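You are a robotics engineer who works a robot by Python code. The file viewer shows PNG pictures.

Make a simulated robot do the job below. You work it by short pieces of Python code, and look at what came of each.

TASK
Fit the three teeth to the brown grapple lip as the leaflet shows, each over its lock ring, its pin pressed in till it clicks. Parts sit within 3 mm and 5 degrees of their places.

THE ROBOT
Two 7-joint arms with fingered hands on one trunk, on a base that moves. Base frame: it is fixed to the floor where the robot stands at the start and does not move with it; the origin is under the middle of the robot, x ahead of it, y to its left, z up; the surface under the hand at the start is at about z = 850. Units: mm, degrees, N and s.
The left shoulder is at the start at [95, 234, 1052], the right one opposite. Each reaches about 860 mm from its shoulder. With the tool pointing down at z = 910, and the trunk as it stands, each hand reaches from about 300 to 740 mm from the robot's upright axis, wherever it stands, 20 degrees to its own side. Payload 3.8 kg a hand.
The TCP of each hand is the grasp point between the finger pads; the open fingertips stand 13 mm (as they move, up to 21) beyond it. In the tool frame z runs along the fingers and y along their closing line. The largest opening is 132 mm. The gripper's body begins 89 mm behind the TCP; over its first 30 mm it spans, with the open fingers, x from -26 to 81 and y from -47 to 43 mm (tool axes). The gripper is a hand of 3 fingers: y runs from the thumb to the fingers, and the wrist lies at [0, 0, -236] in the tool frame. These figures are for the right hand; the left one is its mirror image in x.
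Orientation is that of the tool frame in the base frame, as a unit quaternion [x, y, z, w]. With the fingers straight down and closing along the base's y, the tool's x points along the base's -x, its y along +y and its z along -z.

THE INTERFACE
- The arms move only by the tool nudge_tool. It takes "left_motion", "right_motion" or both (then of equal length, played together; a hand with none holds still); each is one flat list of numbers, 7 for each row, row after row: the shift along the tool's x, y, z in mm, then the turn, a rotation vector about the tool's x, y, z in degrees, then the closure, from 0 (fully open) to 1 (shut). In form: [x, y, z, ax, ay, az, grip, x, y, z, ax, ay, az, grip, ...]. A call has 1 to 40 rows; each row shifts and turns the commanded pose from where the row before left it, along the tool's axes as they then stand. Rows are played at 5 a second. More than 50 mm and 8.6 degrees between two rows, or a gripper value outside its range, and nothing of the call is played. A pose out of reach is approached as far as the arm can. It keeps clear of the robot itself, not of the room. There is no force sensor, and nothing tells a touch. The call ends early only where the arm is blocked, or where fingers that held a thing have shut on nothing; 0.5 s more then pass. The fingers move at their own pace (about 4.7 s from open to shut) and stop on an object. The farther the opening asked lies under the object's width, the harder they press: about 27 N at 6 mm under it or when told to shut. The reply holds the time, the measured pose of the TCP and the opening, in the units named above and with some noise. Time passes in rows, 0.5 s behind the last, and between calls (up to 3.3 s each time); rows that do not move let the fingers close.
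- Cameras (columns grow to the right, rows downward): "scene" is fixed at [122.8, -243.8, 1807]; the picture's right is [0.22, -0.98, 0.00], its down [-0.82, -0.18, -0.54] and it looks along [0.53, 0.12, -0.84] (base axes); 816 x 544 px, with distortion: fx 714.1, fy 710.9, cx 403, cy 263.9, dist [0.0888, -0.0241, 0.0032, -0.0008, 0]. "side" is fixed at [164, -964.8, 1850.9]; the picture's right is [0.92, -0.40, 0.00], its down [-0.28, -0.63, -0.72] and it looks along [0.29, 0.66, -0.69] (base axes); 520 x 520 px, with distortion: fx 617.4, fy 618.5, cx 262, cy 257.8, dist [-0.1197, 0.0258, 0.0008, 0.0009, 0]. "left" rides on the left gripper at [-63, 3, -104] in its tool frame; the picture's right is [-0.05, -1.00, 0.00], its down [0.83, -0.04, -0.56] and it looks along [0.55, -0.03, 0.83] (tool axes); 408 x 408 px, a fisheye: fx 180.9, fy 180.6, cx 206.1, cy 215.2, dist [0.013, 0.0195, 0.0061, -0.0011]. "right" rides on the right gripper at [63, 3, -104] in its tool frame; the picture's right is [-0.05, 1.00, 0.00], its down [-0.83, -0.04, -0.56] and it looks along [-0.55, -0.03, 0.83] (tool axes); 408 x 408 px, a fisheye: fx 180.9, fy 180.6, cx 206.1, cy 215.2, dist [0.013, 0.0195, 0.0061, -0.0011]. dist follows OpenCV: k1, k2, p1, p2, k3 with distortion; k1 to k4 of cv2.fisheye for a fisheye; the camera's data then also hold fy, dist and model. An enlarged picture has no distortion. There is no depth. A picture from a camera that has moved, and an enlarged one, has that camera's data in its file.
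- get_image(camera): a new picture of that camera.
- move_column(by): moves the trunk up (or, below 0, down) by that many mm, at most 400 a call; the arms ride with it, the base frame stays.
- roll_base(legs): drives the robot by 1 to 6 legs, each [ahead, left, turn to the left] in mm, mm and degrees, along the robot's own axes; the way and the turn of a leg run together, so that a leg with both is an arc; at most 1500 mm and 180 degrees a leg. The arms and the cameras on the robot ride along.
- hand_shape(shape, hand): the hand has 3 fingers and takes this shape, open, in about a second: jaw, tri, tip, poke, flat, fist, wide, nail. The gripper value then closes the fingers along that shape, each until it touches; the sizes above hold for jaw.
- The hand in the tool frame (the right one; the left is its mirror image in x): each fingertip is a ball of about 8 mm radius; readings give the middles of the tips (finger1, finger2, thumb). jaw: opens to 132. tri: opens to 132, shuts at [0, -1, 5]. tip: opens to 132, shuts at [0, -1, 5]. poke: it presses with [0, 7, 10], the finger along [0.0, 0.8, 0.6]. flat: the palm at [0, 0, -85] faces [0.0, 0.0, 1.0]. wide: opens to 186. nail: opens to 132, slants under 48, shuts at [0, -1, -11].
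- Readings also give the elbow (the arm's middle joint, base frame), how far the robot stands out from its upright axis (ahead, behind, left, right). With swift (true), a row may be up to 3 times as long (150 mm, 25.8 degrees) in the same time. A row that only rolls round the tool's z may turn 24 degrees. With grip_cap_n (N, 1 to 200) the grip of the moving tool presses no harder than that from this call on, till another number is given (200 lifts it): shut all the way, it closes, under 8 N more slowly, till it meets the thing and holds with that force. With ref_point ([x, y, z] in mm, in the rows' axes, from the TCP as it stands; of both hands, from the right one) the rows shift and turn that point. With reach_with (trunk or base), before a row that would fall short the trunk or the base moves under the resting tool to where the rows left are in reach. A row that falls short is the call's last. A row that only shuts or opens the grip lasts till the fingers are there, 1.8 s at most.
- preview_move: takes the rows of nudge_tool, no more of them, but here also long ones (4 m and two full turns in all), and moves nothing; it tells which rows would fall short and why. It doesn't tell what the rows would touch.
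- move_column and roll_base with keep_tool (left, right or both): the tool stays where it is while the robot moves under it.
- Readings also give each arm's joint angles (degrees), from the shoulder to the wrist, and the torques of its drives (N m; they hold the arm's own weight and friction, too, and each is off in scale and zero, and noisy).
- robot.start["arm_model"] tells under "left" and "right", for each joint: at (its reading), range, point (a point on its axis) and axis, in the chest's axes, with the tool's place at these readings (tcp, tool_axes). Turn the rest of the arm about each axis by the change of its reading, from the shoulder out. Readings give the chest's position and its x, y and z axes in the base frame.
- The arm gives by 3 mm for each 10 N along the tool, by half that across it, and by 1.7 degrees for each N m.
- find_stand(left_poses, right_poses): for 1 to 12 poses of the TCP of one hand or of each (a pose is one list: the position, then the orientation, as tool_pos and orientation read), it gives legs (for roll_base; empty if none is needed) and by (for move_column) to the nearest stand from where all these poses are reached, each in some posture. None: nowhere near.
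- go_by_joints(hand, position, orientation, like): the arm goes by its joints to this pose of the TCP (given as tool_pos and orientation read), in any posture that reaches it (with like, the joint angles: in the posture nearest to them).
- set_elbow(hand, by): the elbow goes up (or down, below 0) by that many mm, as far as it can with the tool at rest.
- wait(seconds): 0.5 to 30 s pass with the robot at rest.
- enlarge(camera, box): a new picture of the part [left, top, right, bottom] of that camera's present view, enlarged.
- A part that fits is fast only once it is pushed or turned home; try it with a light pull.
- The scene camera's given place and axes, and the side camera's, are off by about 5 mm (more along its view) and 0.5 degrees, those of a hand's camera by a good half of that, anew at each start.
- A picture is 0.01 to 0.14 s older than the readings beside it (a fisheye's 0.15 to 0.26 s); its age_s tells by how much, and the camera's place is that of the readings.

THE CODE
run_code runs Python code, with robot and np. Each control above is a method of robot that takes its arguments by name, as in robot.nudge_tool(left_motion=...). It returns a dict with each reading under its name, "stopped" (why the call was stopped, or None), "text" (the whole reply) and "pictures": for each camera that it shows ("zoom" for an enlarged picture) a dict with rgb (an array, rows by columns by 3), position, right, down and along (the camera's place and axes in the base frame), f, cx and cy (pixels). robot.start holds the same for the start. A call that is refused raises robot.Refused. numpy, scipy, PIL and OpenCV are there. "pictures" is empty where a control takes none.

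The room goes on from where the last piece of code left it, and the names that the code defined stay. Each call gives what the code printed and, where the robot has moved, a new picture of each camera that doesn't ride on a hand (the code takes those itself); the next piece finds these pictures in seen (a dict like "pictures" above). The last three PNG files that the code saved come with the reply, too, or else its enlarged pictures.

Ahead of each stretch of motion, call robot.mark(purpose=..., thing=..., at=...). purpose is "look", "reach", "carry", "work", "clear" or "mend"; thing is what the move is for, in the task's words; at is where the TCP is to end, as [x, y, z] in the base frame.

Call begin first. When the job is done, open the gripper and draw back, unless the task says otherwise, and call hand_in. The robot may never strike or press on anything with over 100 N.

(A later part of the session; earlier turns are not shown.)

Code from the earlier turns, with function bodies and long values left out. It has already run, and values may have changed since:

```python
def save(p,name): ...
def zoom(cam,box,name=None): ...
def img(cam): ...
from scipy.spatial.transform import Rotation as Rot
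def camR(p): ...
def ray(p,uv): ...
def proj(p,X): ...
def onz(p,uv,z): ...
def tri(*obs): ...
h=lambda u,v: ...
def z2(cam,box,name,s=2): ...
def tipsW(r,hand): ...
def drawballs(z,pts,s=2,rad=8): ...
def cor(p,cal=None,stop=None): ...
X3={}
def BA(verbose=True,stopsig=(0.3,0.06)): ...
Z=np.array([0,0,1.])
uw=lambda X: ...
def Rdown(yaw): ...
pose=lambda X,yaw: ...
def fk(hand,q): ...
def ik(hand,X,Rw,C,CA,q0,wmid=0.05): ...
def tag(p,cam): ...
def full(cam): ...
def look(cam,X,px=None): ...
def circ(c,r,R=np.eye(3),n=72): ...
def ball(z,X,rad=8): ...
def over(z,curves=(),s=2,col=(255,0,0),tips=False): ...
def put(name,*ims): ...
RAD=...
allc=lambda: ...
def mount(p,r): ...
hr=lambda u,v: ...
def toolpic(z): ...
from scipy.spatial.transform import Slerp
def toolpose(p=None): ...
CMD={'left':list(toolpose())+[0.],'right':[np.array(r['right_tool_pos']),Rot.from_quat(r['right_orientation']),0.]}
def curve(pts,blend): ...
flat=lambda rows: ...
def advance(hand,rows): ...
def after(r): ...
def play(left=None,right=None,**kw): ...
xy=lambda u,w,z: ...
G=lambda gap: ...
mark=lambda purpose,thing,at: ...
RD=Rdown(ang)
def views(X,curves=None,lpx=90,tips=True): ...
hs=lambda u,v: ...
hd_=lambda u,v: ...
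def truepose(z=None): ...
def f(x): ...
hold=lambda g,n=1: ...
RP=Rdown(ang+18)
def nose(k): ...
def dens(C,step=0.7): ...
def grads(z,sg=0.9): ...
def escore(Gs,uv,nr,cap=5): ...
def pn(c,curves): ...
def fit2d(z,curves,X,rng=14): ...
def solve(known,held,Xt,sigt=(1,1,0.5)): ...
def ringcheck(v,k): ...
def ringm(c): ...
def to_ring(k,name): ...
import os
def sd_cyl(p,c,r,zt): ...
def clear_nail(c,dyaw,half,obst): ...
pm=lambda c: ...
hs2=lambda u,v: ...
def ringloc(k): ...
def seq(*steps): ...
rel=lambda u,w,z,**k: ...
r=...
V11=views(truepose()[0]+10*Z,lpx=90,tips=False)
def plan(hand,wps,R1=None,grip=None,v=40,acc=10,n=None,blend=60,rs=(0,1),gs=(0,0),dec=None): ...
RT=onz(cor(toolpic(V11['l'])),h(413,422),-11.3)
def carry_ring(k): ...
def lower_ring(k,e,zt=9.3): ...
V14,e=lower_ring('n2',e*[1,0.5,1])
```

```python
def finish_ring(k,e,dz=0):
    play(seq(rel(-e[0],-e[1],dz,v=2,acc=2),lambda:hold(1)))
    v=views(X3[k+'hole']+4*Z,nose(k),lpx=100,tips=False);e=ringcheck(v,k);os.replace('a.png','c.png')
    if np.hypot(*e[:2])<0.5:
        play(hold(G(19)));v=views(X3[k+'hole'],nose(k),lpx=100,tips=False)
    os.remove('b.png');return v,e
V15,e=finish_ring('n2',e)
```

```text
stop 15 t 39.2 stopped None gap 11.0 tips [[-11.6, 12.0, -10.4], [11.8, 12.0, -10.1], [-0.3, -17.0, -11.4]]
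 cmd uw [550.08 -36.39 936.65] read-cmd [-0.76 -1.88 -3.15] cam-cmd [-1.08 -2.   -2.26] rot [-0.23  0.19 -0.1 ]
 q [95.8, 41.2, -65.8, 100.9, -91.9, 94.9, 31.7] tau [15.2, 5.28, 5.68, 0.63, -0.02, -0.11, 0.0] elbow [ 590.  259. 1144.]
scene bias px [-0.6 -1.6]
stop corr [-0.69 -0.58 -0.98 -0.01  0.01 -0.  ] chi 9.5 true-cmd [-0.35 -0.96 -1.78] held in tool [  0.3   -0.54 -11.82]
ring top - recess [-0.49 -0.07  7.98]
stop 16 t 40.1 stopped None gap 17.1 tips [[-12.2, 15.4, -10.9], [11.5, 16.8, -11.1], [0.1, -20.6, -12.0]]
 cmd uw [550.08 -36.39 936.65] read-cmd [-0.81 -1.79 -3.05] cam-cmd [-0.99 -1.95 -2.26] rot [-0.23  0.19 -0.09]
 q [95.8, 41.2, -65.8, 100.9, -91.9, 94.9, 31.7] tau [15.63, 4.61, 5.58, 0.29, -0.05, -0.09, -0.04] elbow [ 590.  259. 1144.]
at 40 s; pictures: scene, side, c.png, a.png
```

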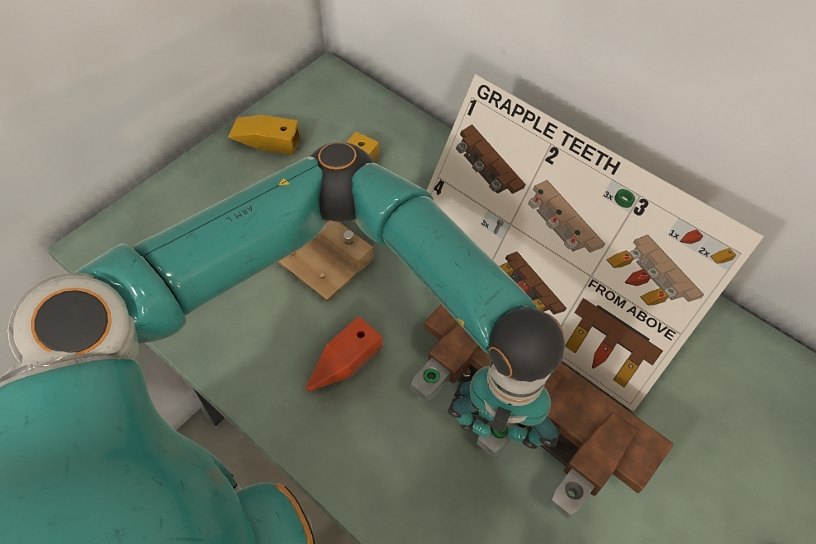

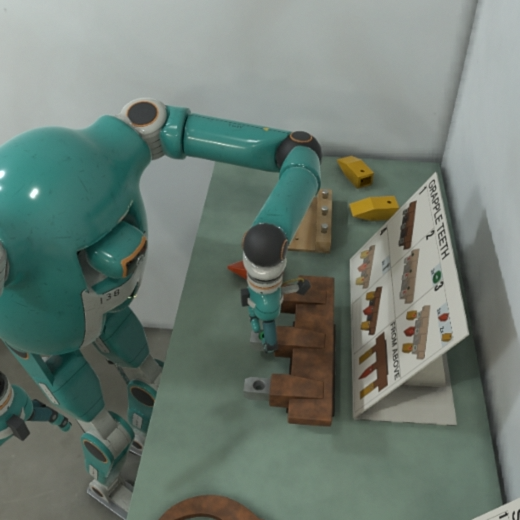

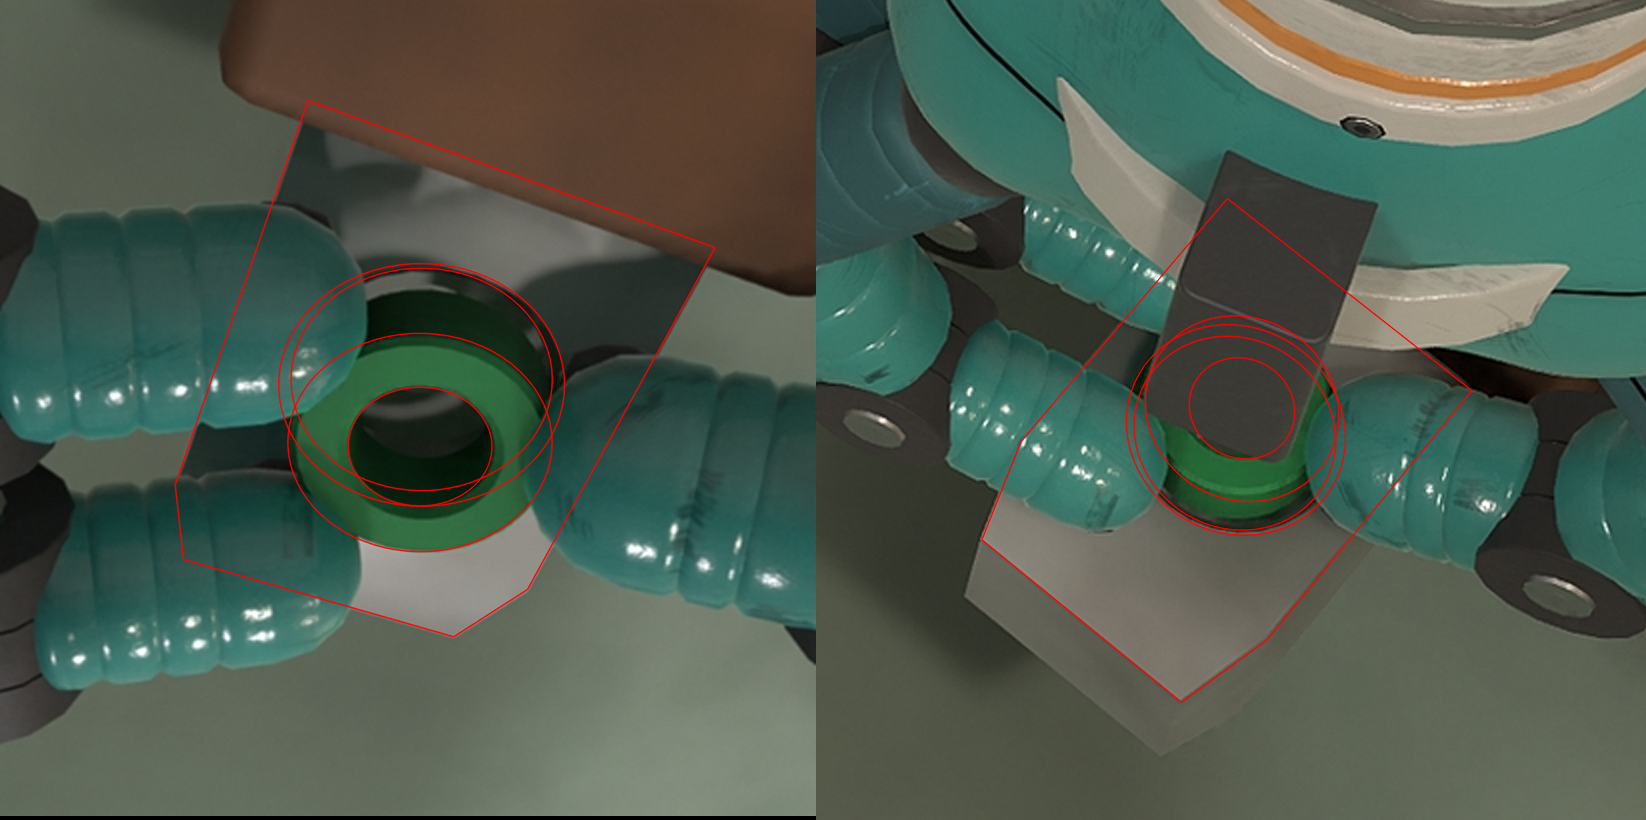

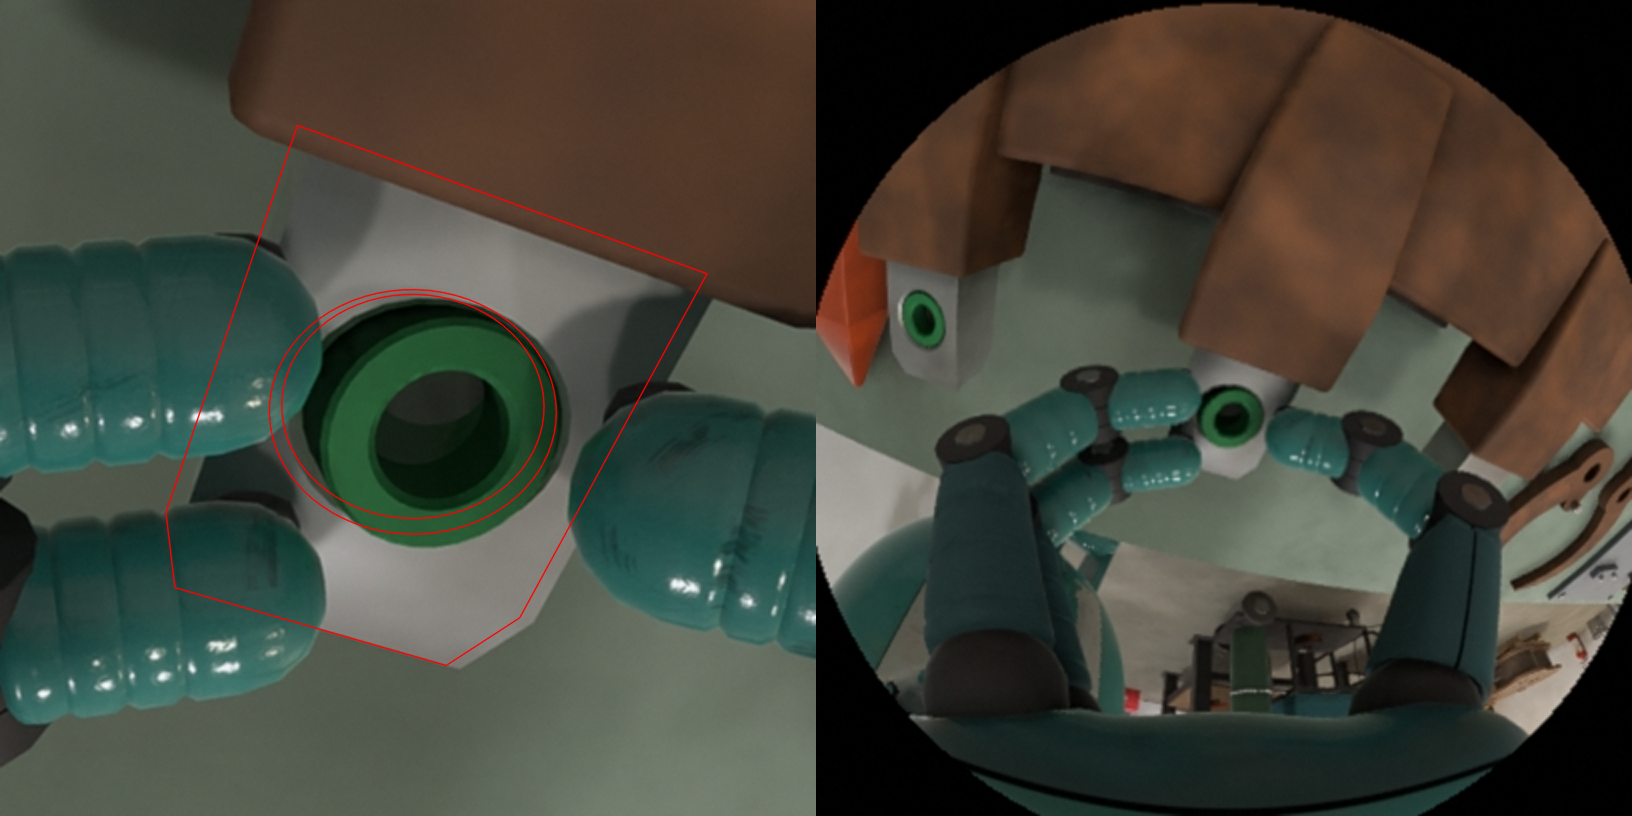

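```python
from scipy.optimize import minimize
def ringm2(c,Rr): return [circ(c+Rr@(dz*Z),rr,Rr,48) for dz,rr in((-0.7,10),(-0.7,5.45),(-7.3,5.45),(0,6.2),(0,9.3))]
def tiltfit(k,x0):
    c=X3[k+'hole'];v=views(c,nose(k),lpx=100,tips=False)
    solve([(v['l'],fit2d(v['l'],[nose(k)[2][:6]],c),c)],[],None)
    Gs={n:grads(v[n]) for n in 'lsd'};Cs={n:cor(v[n]) for n in 'lsd'}
    def pose(x): return c+xy(*x[:3]),Rot.from_rotvec(np.radians(xy(x[3]*5,x[4]*5,0))).as_matrix()
    def f(x): m=ringm2(*pose(x));return -sum(escore(Gs[n],*pn(Cs[n],m))*wt for n,wt in zip('lsd',(2,1,0.5)))
    rs=np.random.RandomState(0);best=min((minimize(f,np.array(x0)+rs.randn(5)*0.5,method='Nelder-Mead',options=dict(maxfev=250,xatol=.02,fatol=1e-4)) for i in range(10)),key=lambda s:s.fun)
    X,Rr=pose(best.x);print(best.fun,'centre',best.x[:3],'normal',uw(Rr[:,2]),'tilt',np.degrees(np.arccos(Rr[2,2])))
    cs=nose(k)+ringm2(X,Rr)[:2];put('a.png',over(v['l'],cs),over(v['s'],cs)[130:950,400:1230]);return X,Rr
Xr,Rr=tiltfit('n2',[0,-1,3.5,4,0])
```

```text
stop corr [-1.2  -0.33 -0.01 -0.01  0.02  0.  ] chi 2.6 true-cmd [-1.17 -0.68 -2.44] held in tool 
-2.827977089386585 centre [ 0.7  -1.41  2.64] normal [ 0.23 -0.2   0.95] tilt 17.7901460794683
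at 40 s; pictures: b.png, a.png
```

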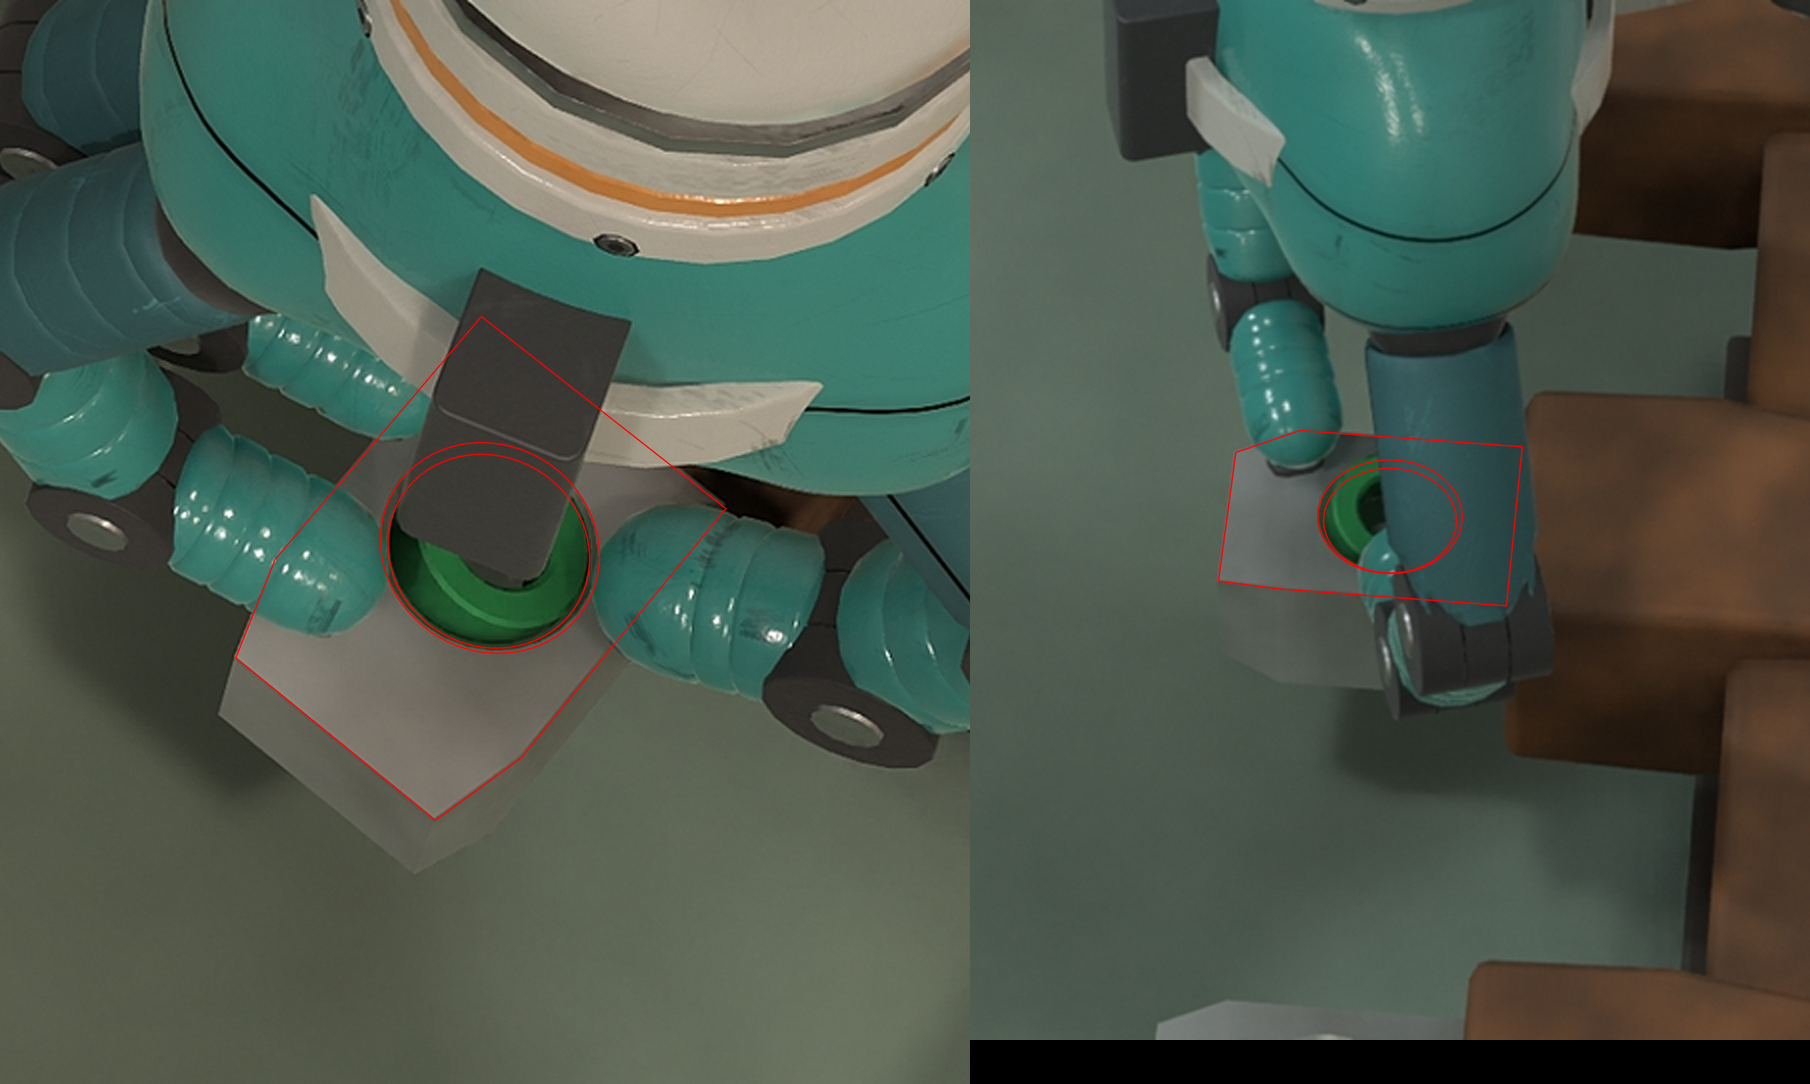

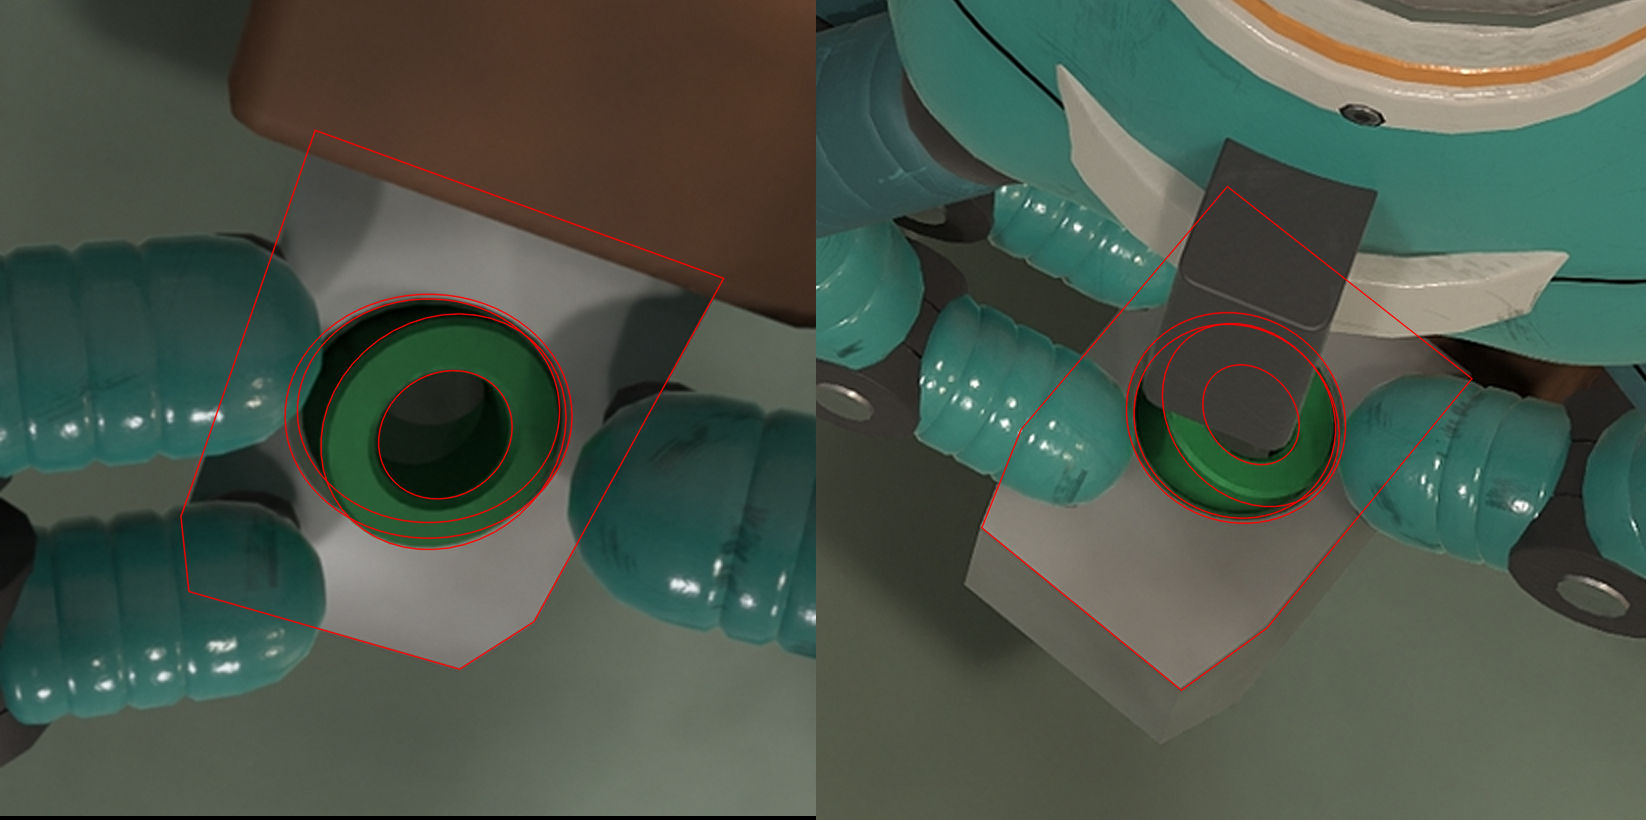

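```python
p0=CMD['left'][0];b=p0+xy(-12,-13,1.0)
mark("mend","second lock ring",b)
r=play(seq(lambda:plan('left',[p0+9.5*Z,b+8.5*Z,b],v=5,acc=2.5,dec=1.2,blend=4),lambda:hold(CMD['left'][2])))
V17=views(X3['n2hole'],nose('n2'),lpx=100,tips=False)
```

```text
stop 17 t 42.5 stopped None gap 18.5 tips [[-11.9, 16.8, -11.5], [11.8, 17.5, -11.1], [0.0, -19.7, -12.4]]
 cmd uw [538.08 -49.39 937.65] read-cmd [-0.15 -0.48 -2.75] cam-cmd [-0.13  0.59 -0.22] rot [-0.22  0.14 -0.02]
 q [96.7, 38.8, -66.1, 100.1, -92.0, 95.1, 33.4] tau [15.55, 4.3, 5.59, 0.56, -0.08, -0.15, -0.01] elbow [ 591.  244. 1143.]
at 43 s; pictures: scene, side, a.png, b.png
```

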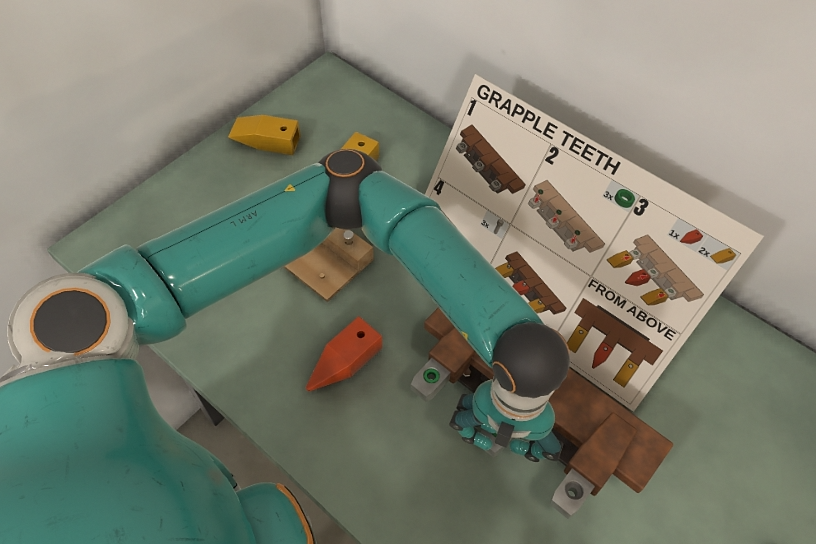

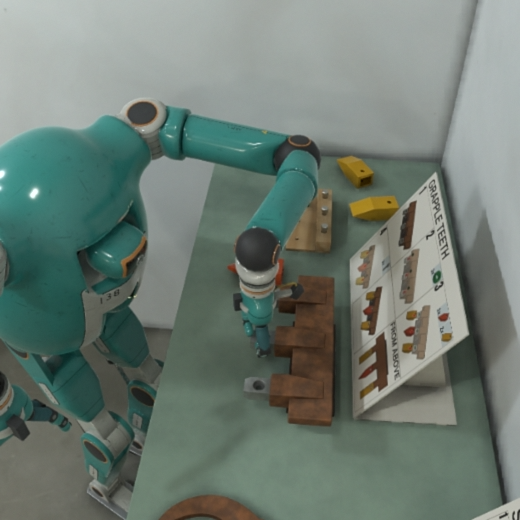

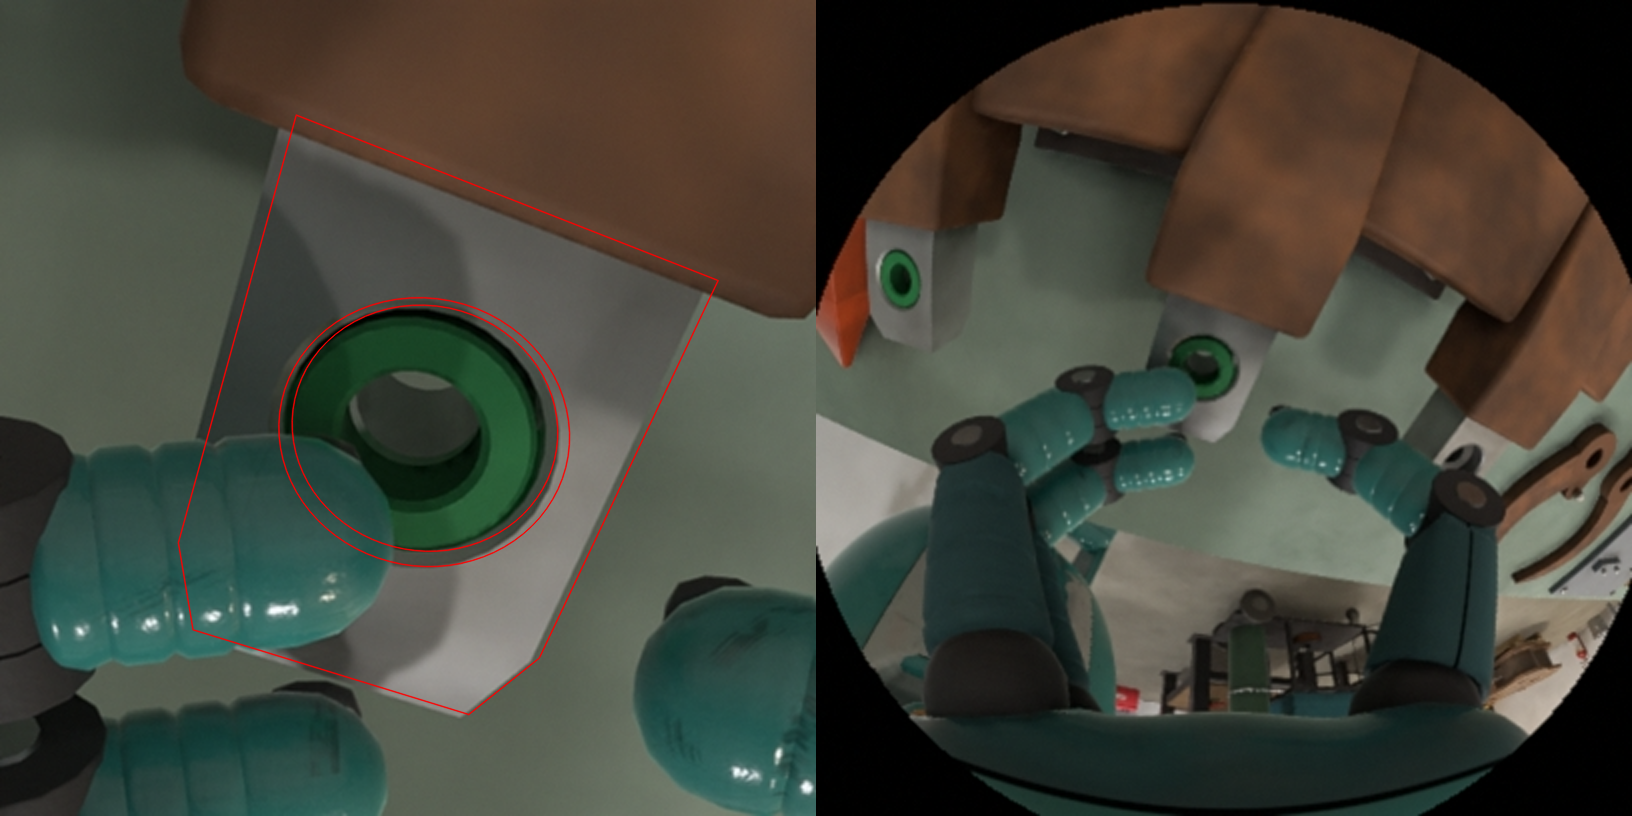

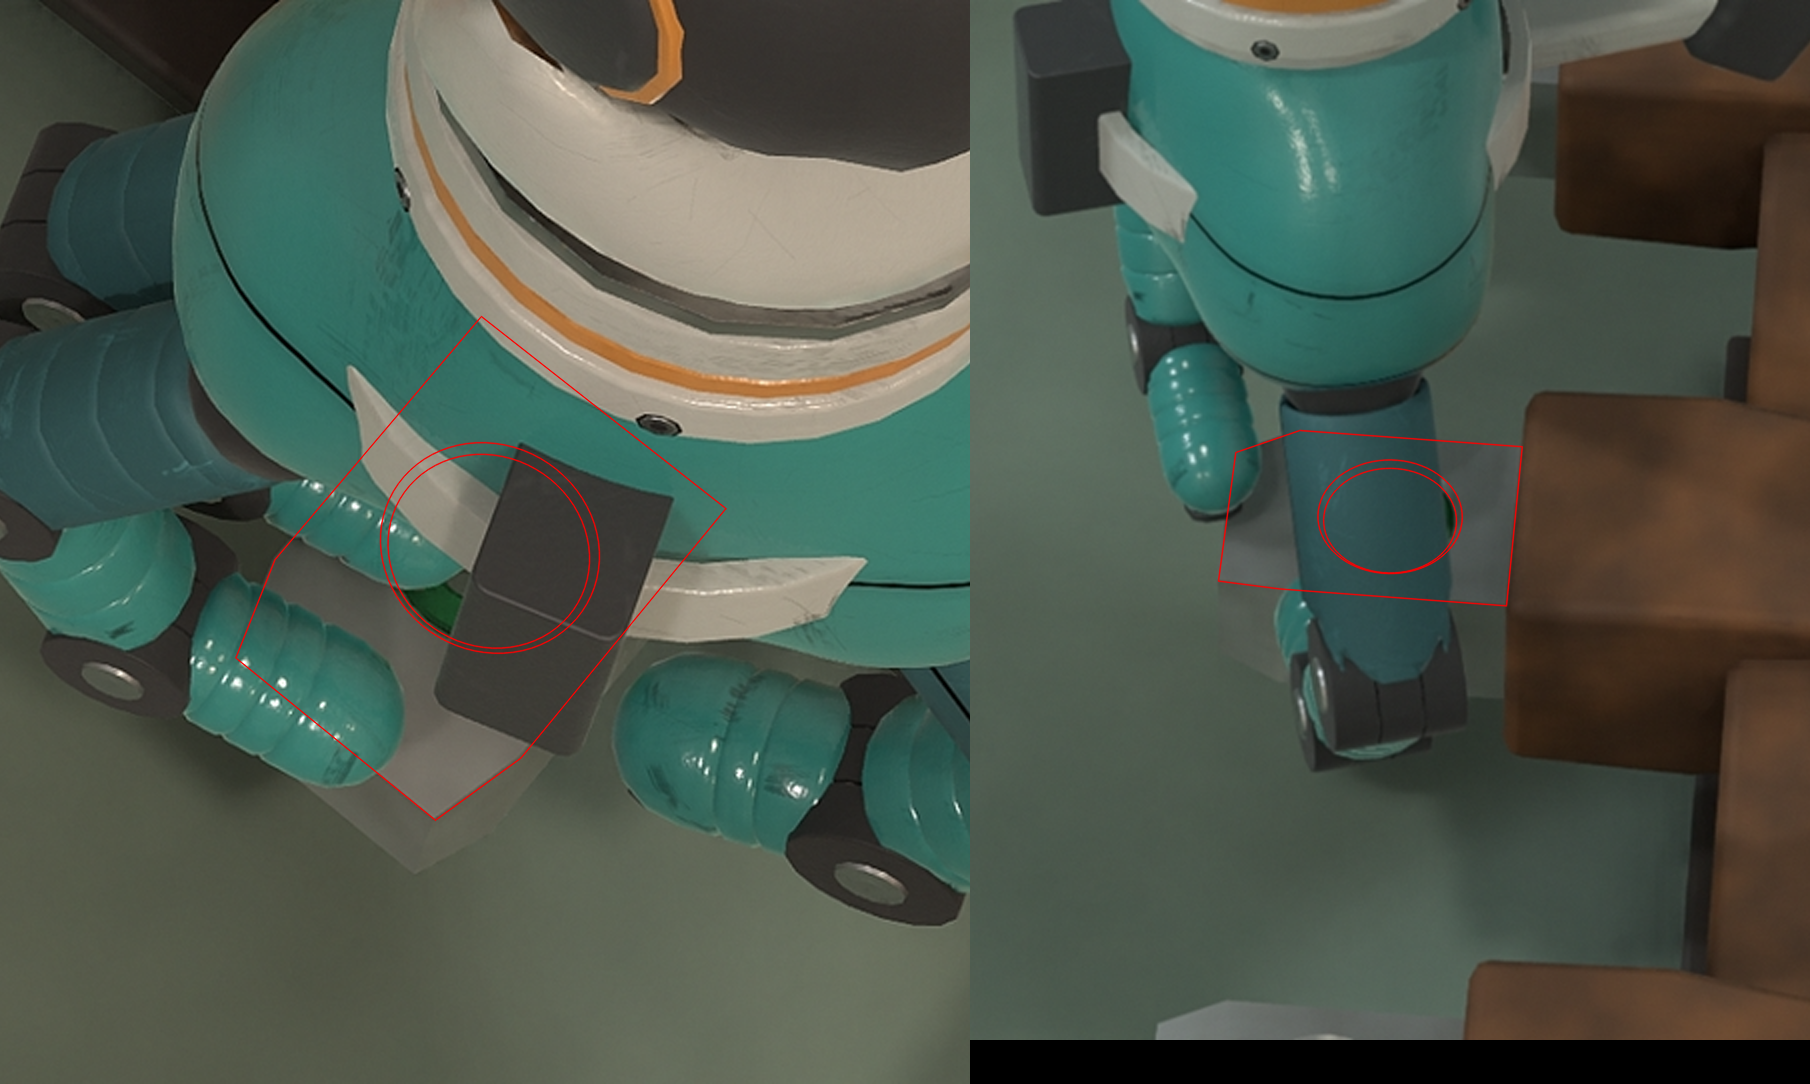

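```python
RAD.pop('ringB');k='ringA';GO=xy(-0.2,0.7,-9.6)
mark("reach","third lock ring",X3[k]+GO);p0=CMD['left'][0];tgt=X3[k]+GO+30*Z
rows=plan('left',[p0+50*Z,tgt+xy(-5,-25,80),tgt],RD,G(27),v=42,acc=8,dec=4.5,gs=(0.2,0.2))
print(len(rows),robot.preview_move(left_motion=flat(rows))['text'][:60]);play(rows)
V18=ringloc('ringA')
za=look('side',X3['n1hole']);zb=look('side',X3['n2hole']);zc=look('scene',X3['n2hole'])
cs=ringm(X3['n1hole']-0.5*Z)[:2]+ringm(X3['n2hole']-0.5*Z)[:2]
put('b.png',over(za,s=4)[740:1340,740:1340],over(zb,s=4)[740:1340,740:1340],over(zc)[240:840,520:1120])
```

```text
21 every row is in reach
left fingertips at the last pose, as n
stop 18 t 47.2 stopped None gap 25.2 tips [[-11.7, 20.8, -10.7], [10.9, 21.0, -10.3], [0.4, -23.5, -11.9]]
 cmd uw [610.44 456.74 887.34] read-cmd [-0.3  -1.81 -2.14] cam-cmd [ 0.46 -1.02 -1.91] rot [-0.25  0.19  0.02]
 q [60.1, 120.2, -72.9, 117.1, -75.3, 56.8, -54.2] tau [3.55, 11.02, 4.19, -1.17, -0.11, -0.23, 0.01] elbow [ 392.  584. 1280.]
ring [610.72 456.68 866.93]
stop corr [-0.27 -0.42 -0.05 -0.01  0.01  0.  ] chi 0.4 true-cmd [ 0.84 -0.72 -2.11] held in tool 
ring in tool [ 0.51  0.73 18.29]
at 47 s; pictures: scene, side, a.png, b.png
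```

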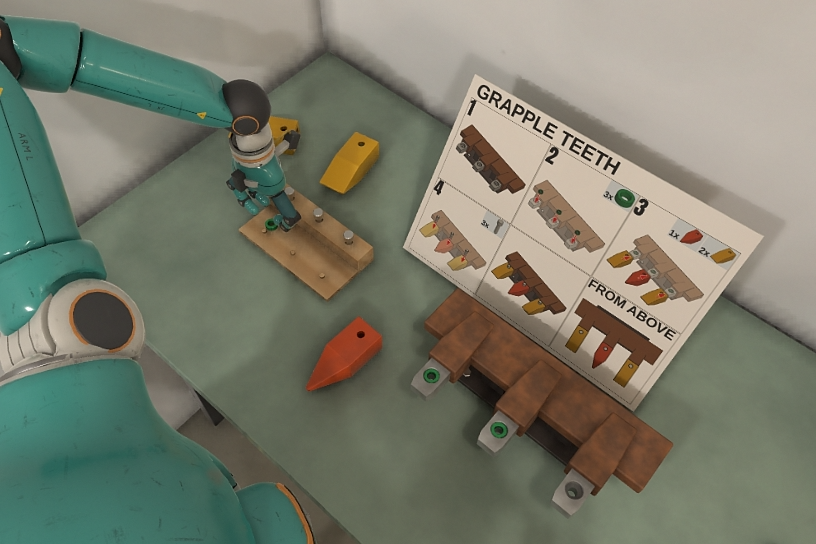

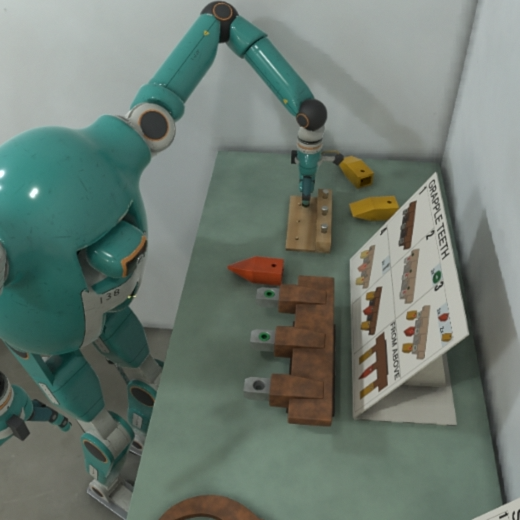

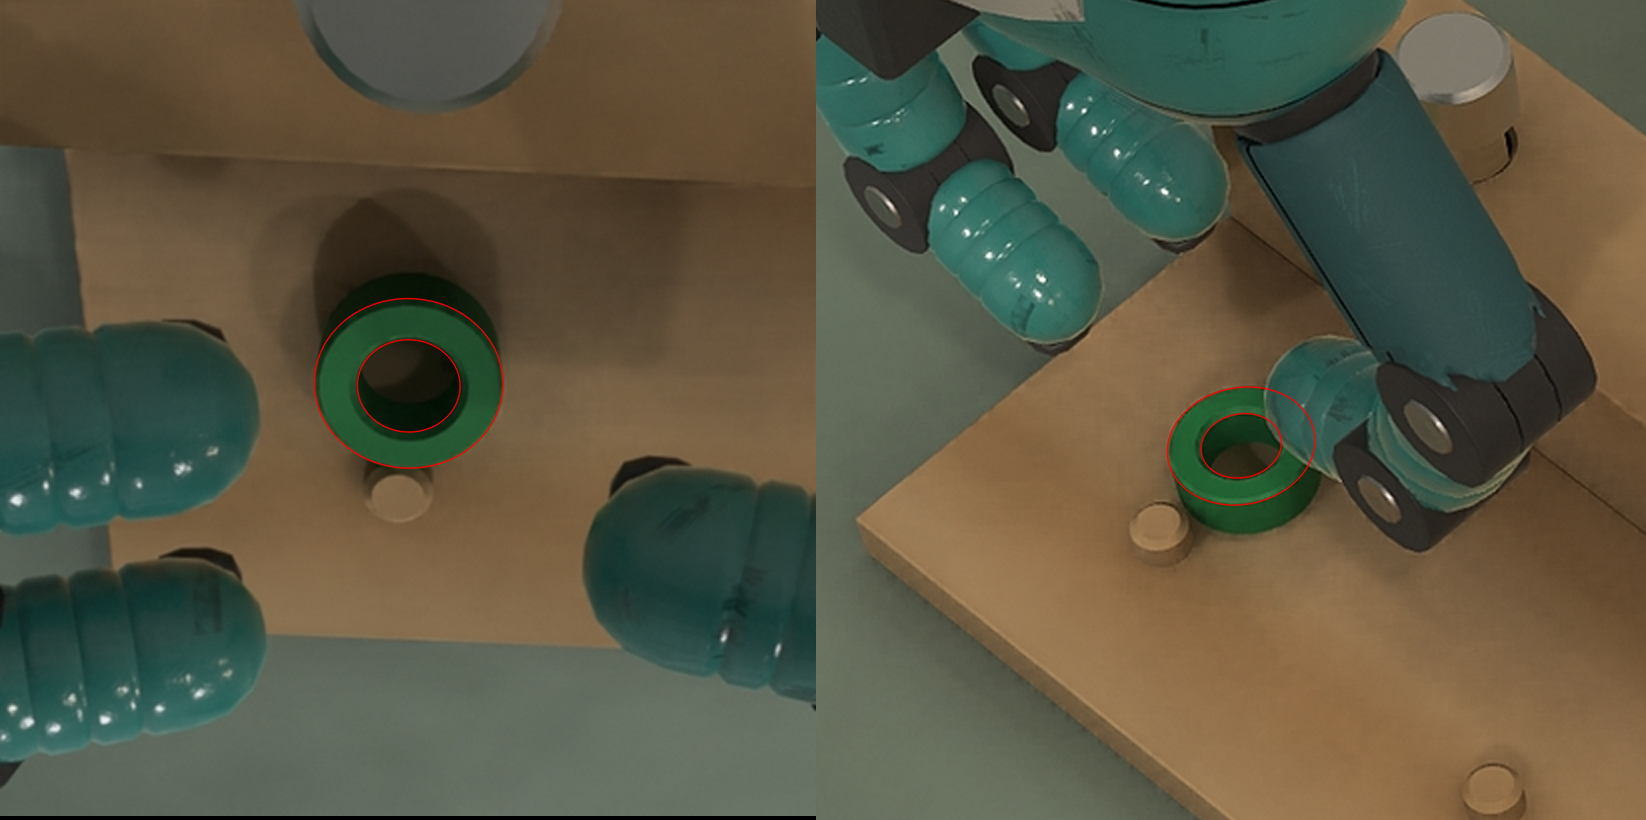

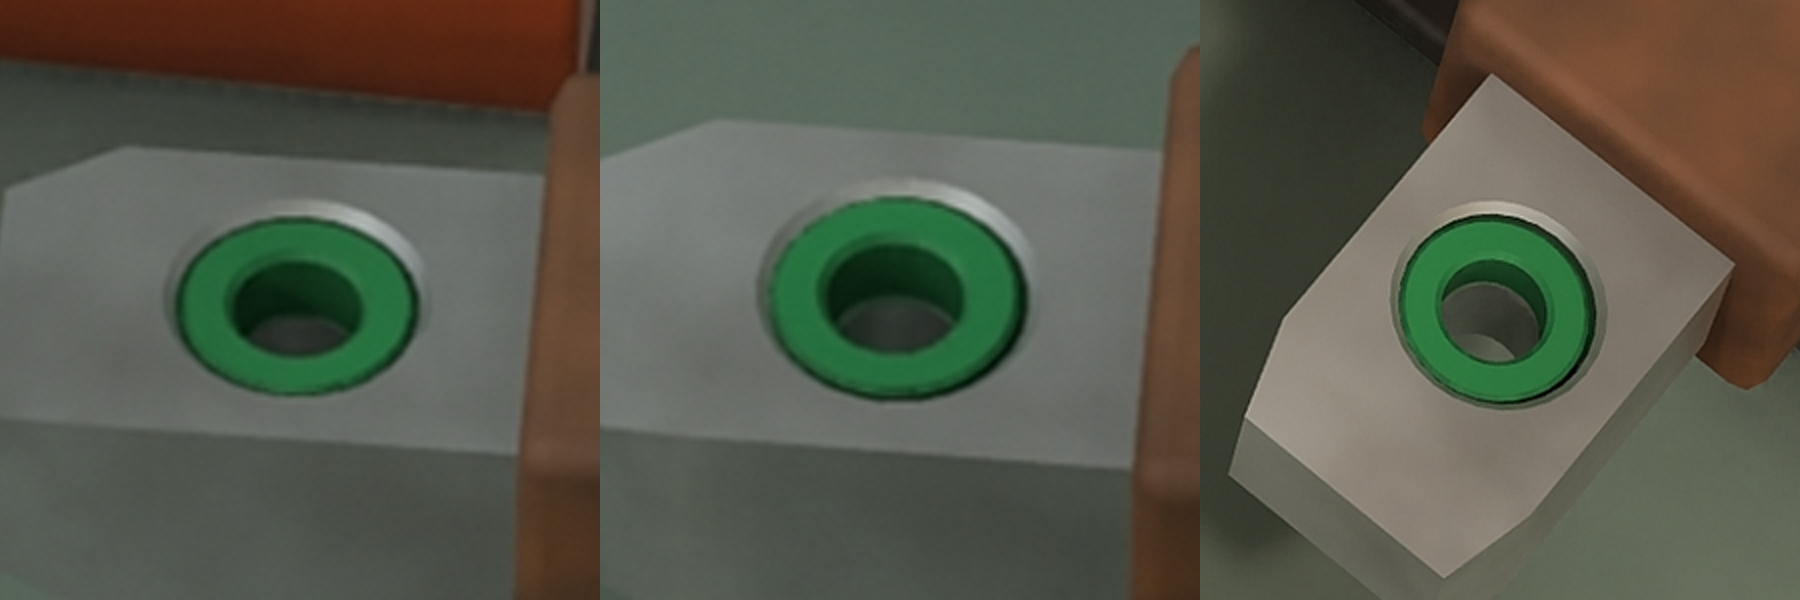

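```python
r=play(seq(rel(0.1,0.5,-30.0,v=9,acc=4,dec=2),lambda:hold(1)),grip_cap_n=5)
if 8<r['left_finger_gap']<14:
    mark("carry","third lock ring",X3['n3hole']-3*Z)
    r=play(plan('left',[CMD['left'][0]+30*Z],v=8,acc=5))
V20=views(truepose()[0]+10*Z,lpx=90,tips=False);os.remove('b.png')
```

```text
stop 19 t 50.3 stopped None gap 12.2 tips [[-11.6, 13.0, -10.8], [12.3, 12.7, -11.2], [0.1, -16.4, -12.1]]
 cmd uw [610.54 457.24 857.34] read-cmd [-0.5  -1.1  -0.94] cam-cmd [-0.06 -3.41 -2.83] rot [-0.23  0.17  0.08]
 q [57.6, 117.2, -74.5, 116.3, -78.5, 53.0, -52.5] tau [4.04, 10.56, 3.64, -1.2, -0.06, -0.15, -0.01] elbow [ 402.  581. 1265.]
stop 20 t 51.6 stopped None gap 11.3 tips [[-11.6, 13.0, -10.8], [12.3, 12.7, -11.2], [0.1, -16.4, -12.1]]
 cmd uw [610.54 457.24 887.34] read-cmd [ 0.1  -2.6  -3.14] cam-cmd [-0.05 -0.69 -2.6 ] rot [-0.16  0.03 -0.  ]
 q [59.1, 120.4, -72.2, 117.2, -75.2, 56.5, -54.3] tau [4.23, 10.7, 4.06, -1.34, 0.04, -0.06, -0.1] elbow [ 390.  582. 1278.]
at 52 s; pictures: scene, side, a.png
```

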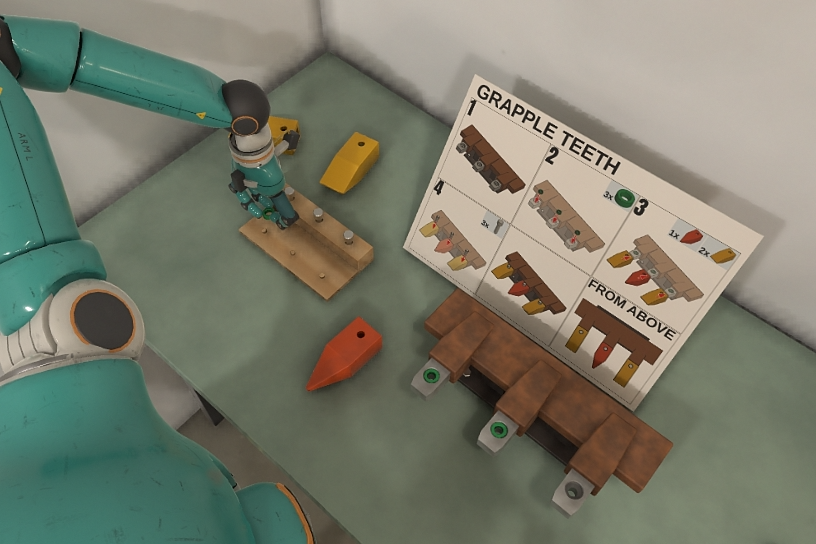

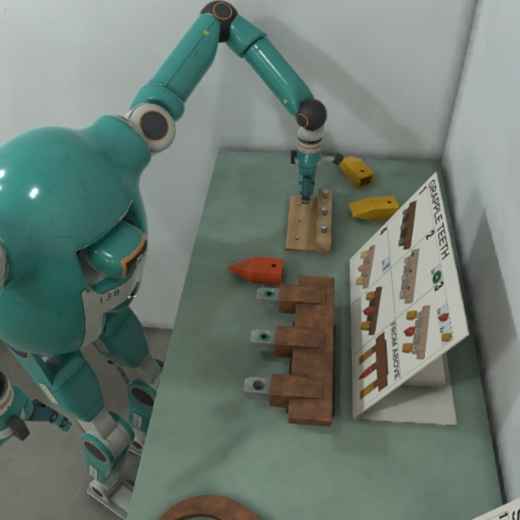

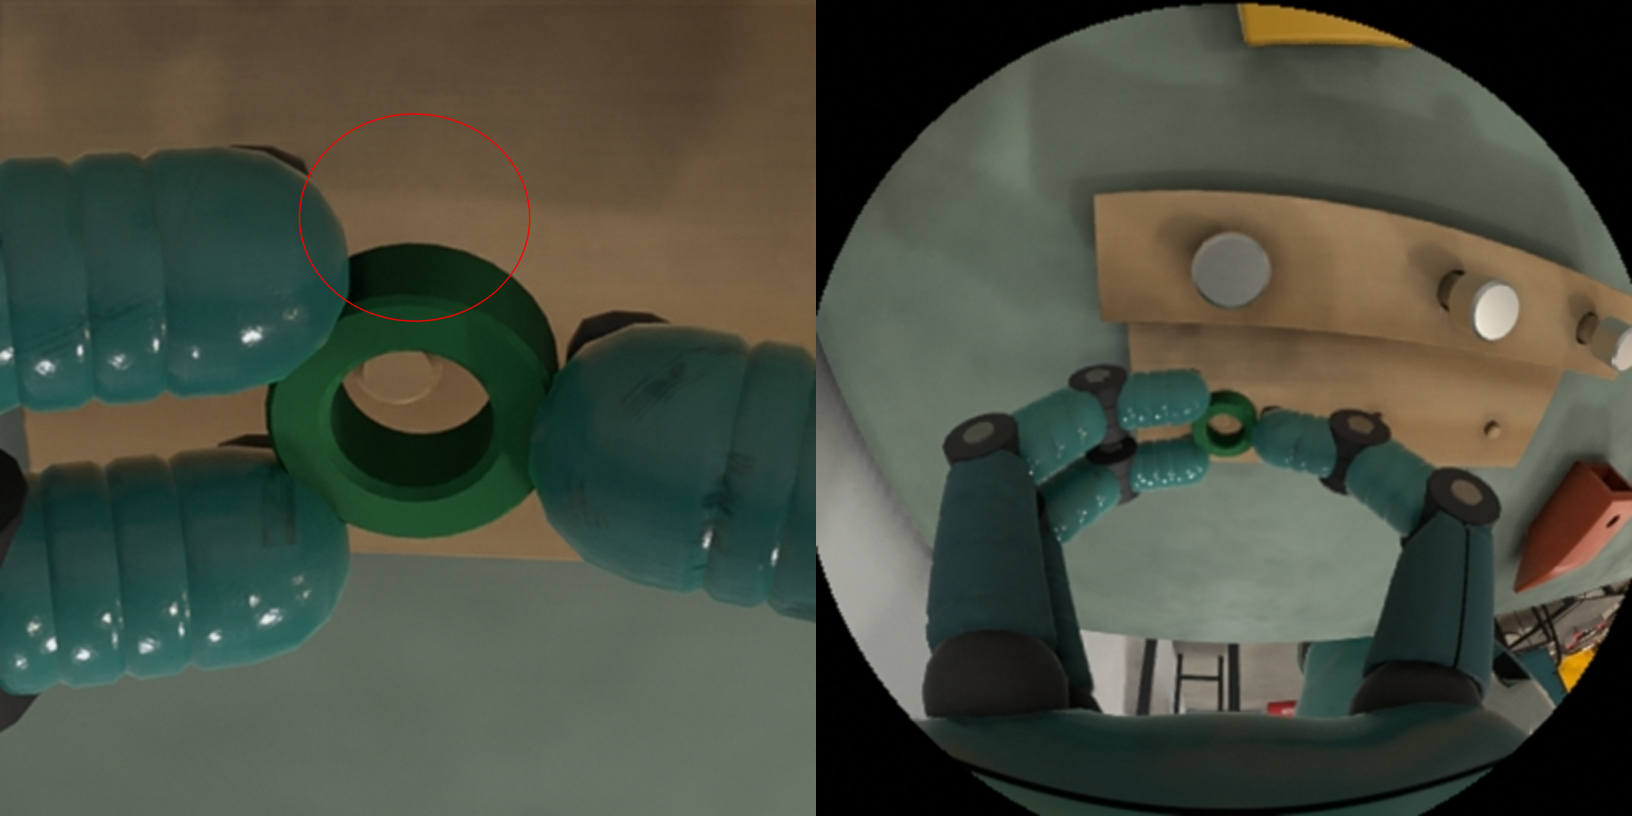

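```python
RAD.pop('ringA')
RT=onz(cor(toolpic(V20['l'])),h(411,416),-11.5);print(RT)
k='n3';tgt=X3[k+'hole']+(8+15)*Z-RP.apply(RT)-xy(0,-0.8,-1.3)
rows=plan('left',[CMD['left'][0]+xy(-15,-40,100),tgt+xy(0,30,35),tgt],RP,v=40,acc=7,dec=4.5)
pv=robot.preview_move(left_motion=flat(rows))['text'];print(len(rows),pv)
if pv.startswith('every row'):
    play(np.vstack([rows,hold(1)]))
    V21=views(X3[k+'hole']+8*Z,nose(k),lpx=100,tips=False);e=ringcheck(V21,k)
```

```text
[ -0.55   0.13 -11.5 ]
24 every row is in reach
left fingertips at the last pose, as now bent (base frame): [[422.0, -386.0, 960.0], [398.0, -382.0, 960.0], [404.0, -413.0, 961.0]]
stop 21 t 56.9 stopped None gap 11.2 tips [[-11.6, 13.0, -10.8], [12.3, 11.8, -11.4], [0.0, -17.1, -12.1]]
 cmd uw [ 549.69 -147.14  951.55] read-cmd [-0.94 -1.09 -3.85] cam-cmd [ 0.73 -1.69 -1.74] rot [ 0.06  0.03 -0.1 ]
 q [103.8, 22.3, -66.8, 73.8, -93.3, 95.8, 24.8] tau [17.22, 4.86, 5.24, 0.13, -0.04, -0.15, -0.09] elbow [ 553.  148. 1160.]
scene bias px [-1.2 -1.2]
stop corr [-1.12  0.13 -0.05  0.    0.02 -0.  ] chi 3.6 true-cmd [ 0.24 -0.64 -1.62] held in tool [  0.19  -0.5  -11.68]
ring top - recess [-0.26 -0.68 22.86]
at 57 s; pictures: scene, side, b.png, a.png
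```

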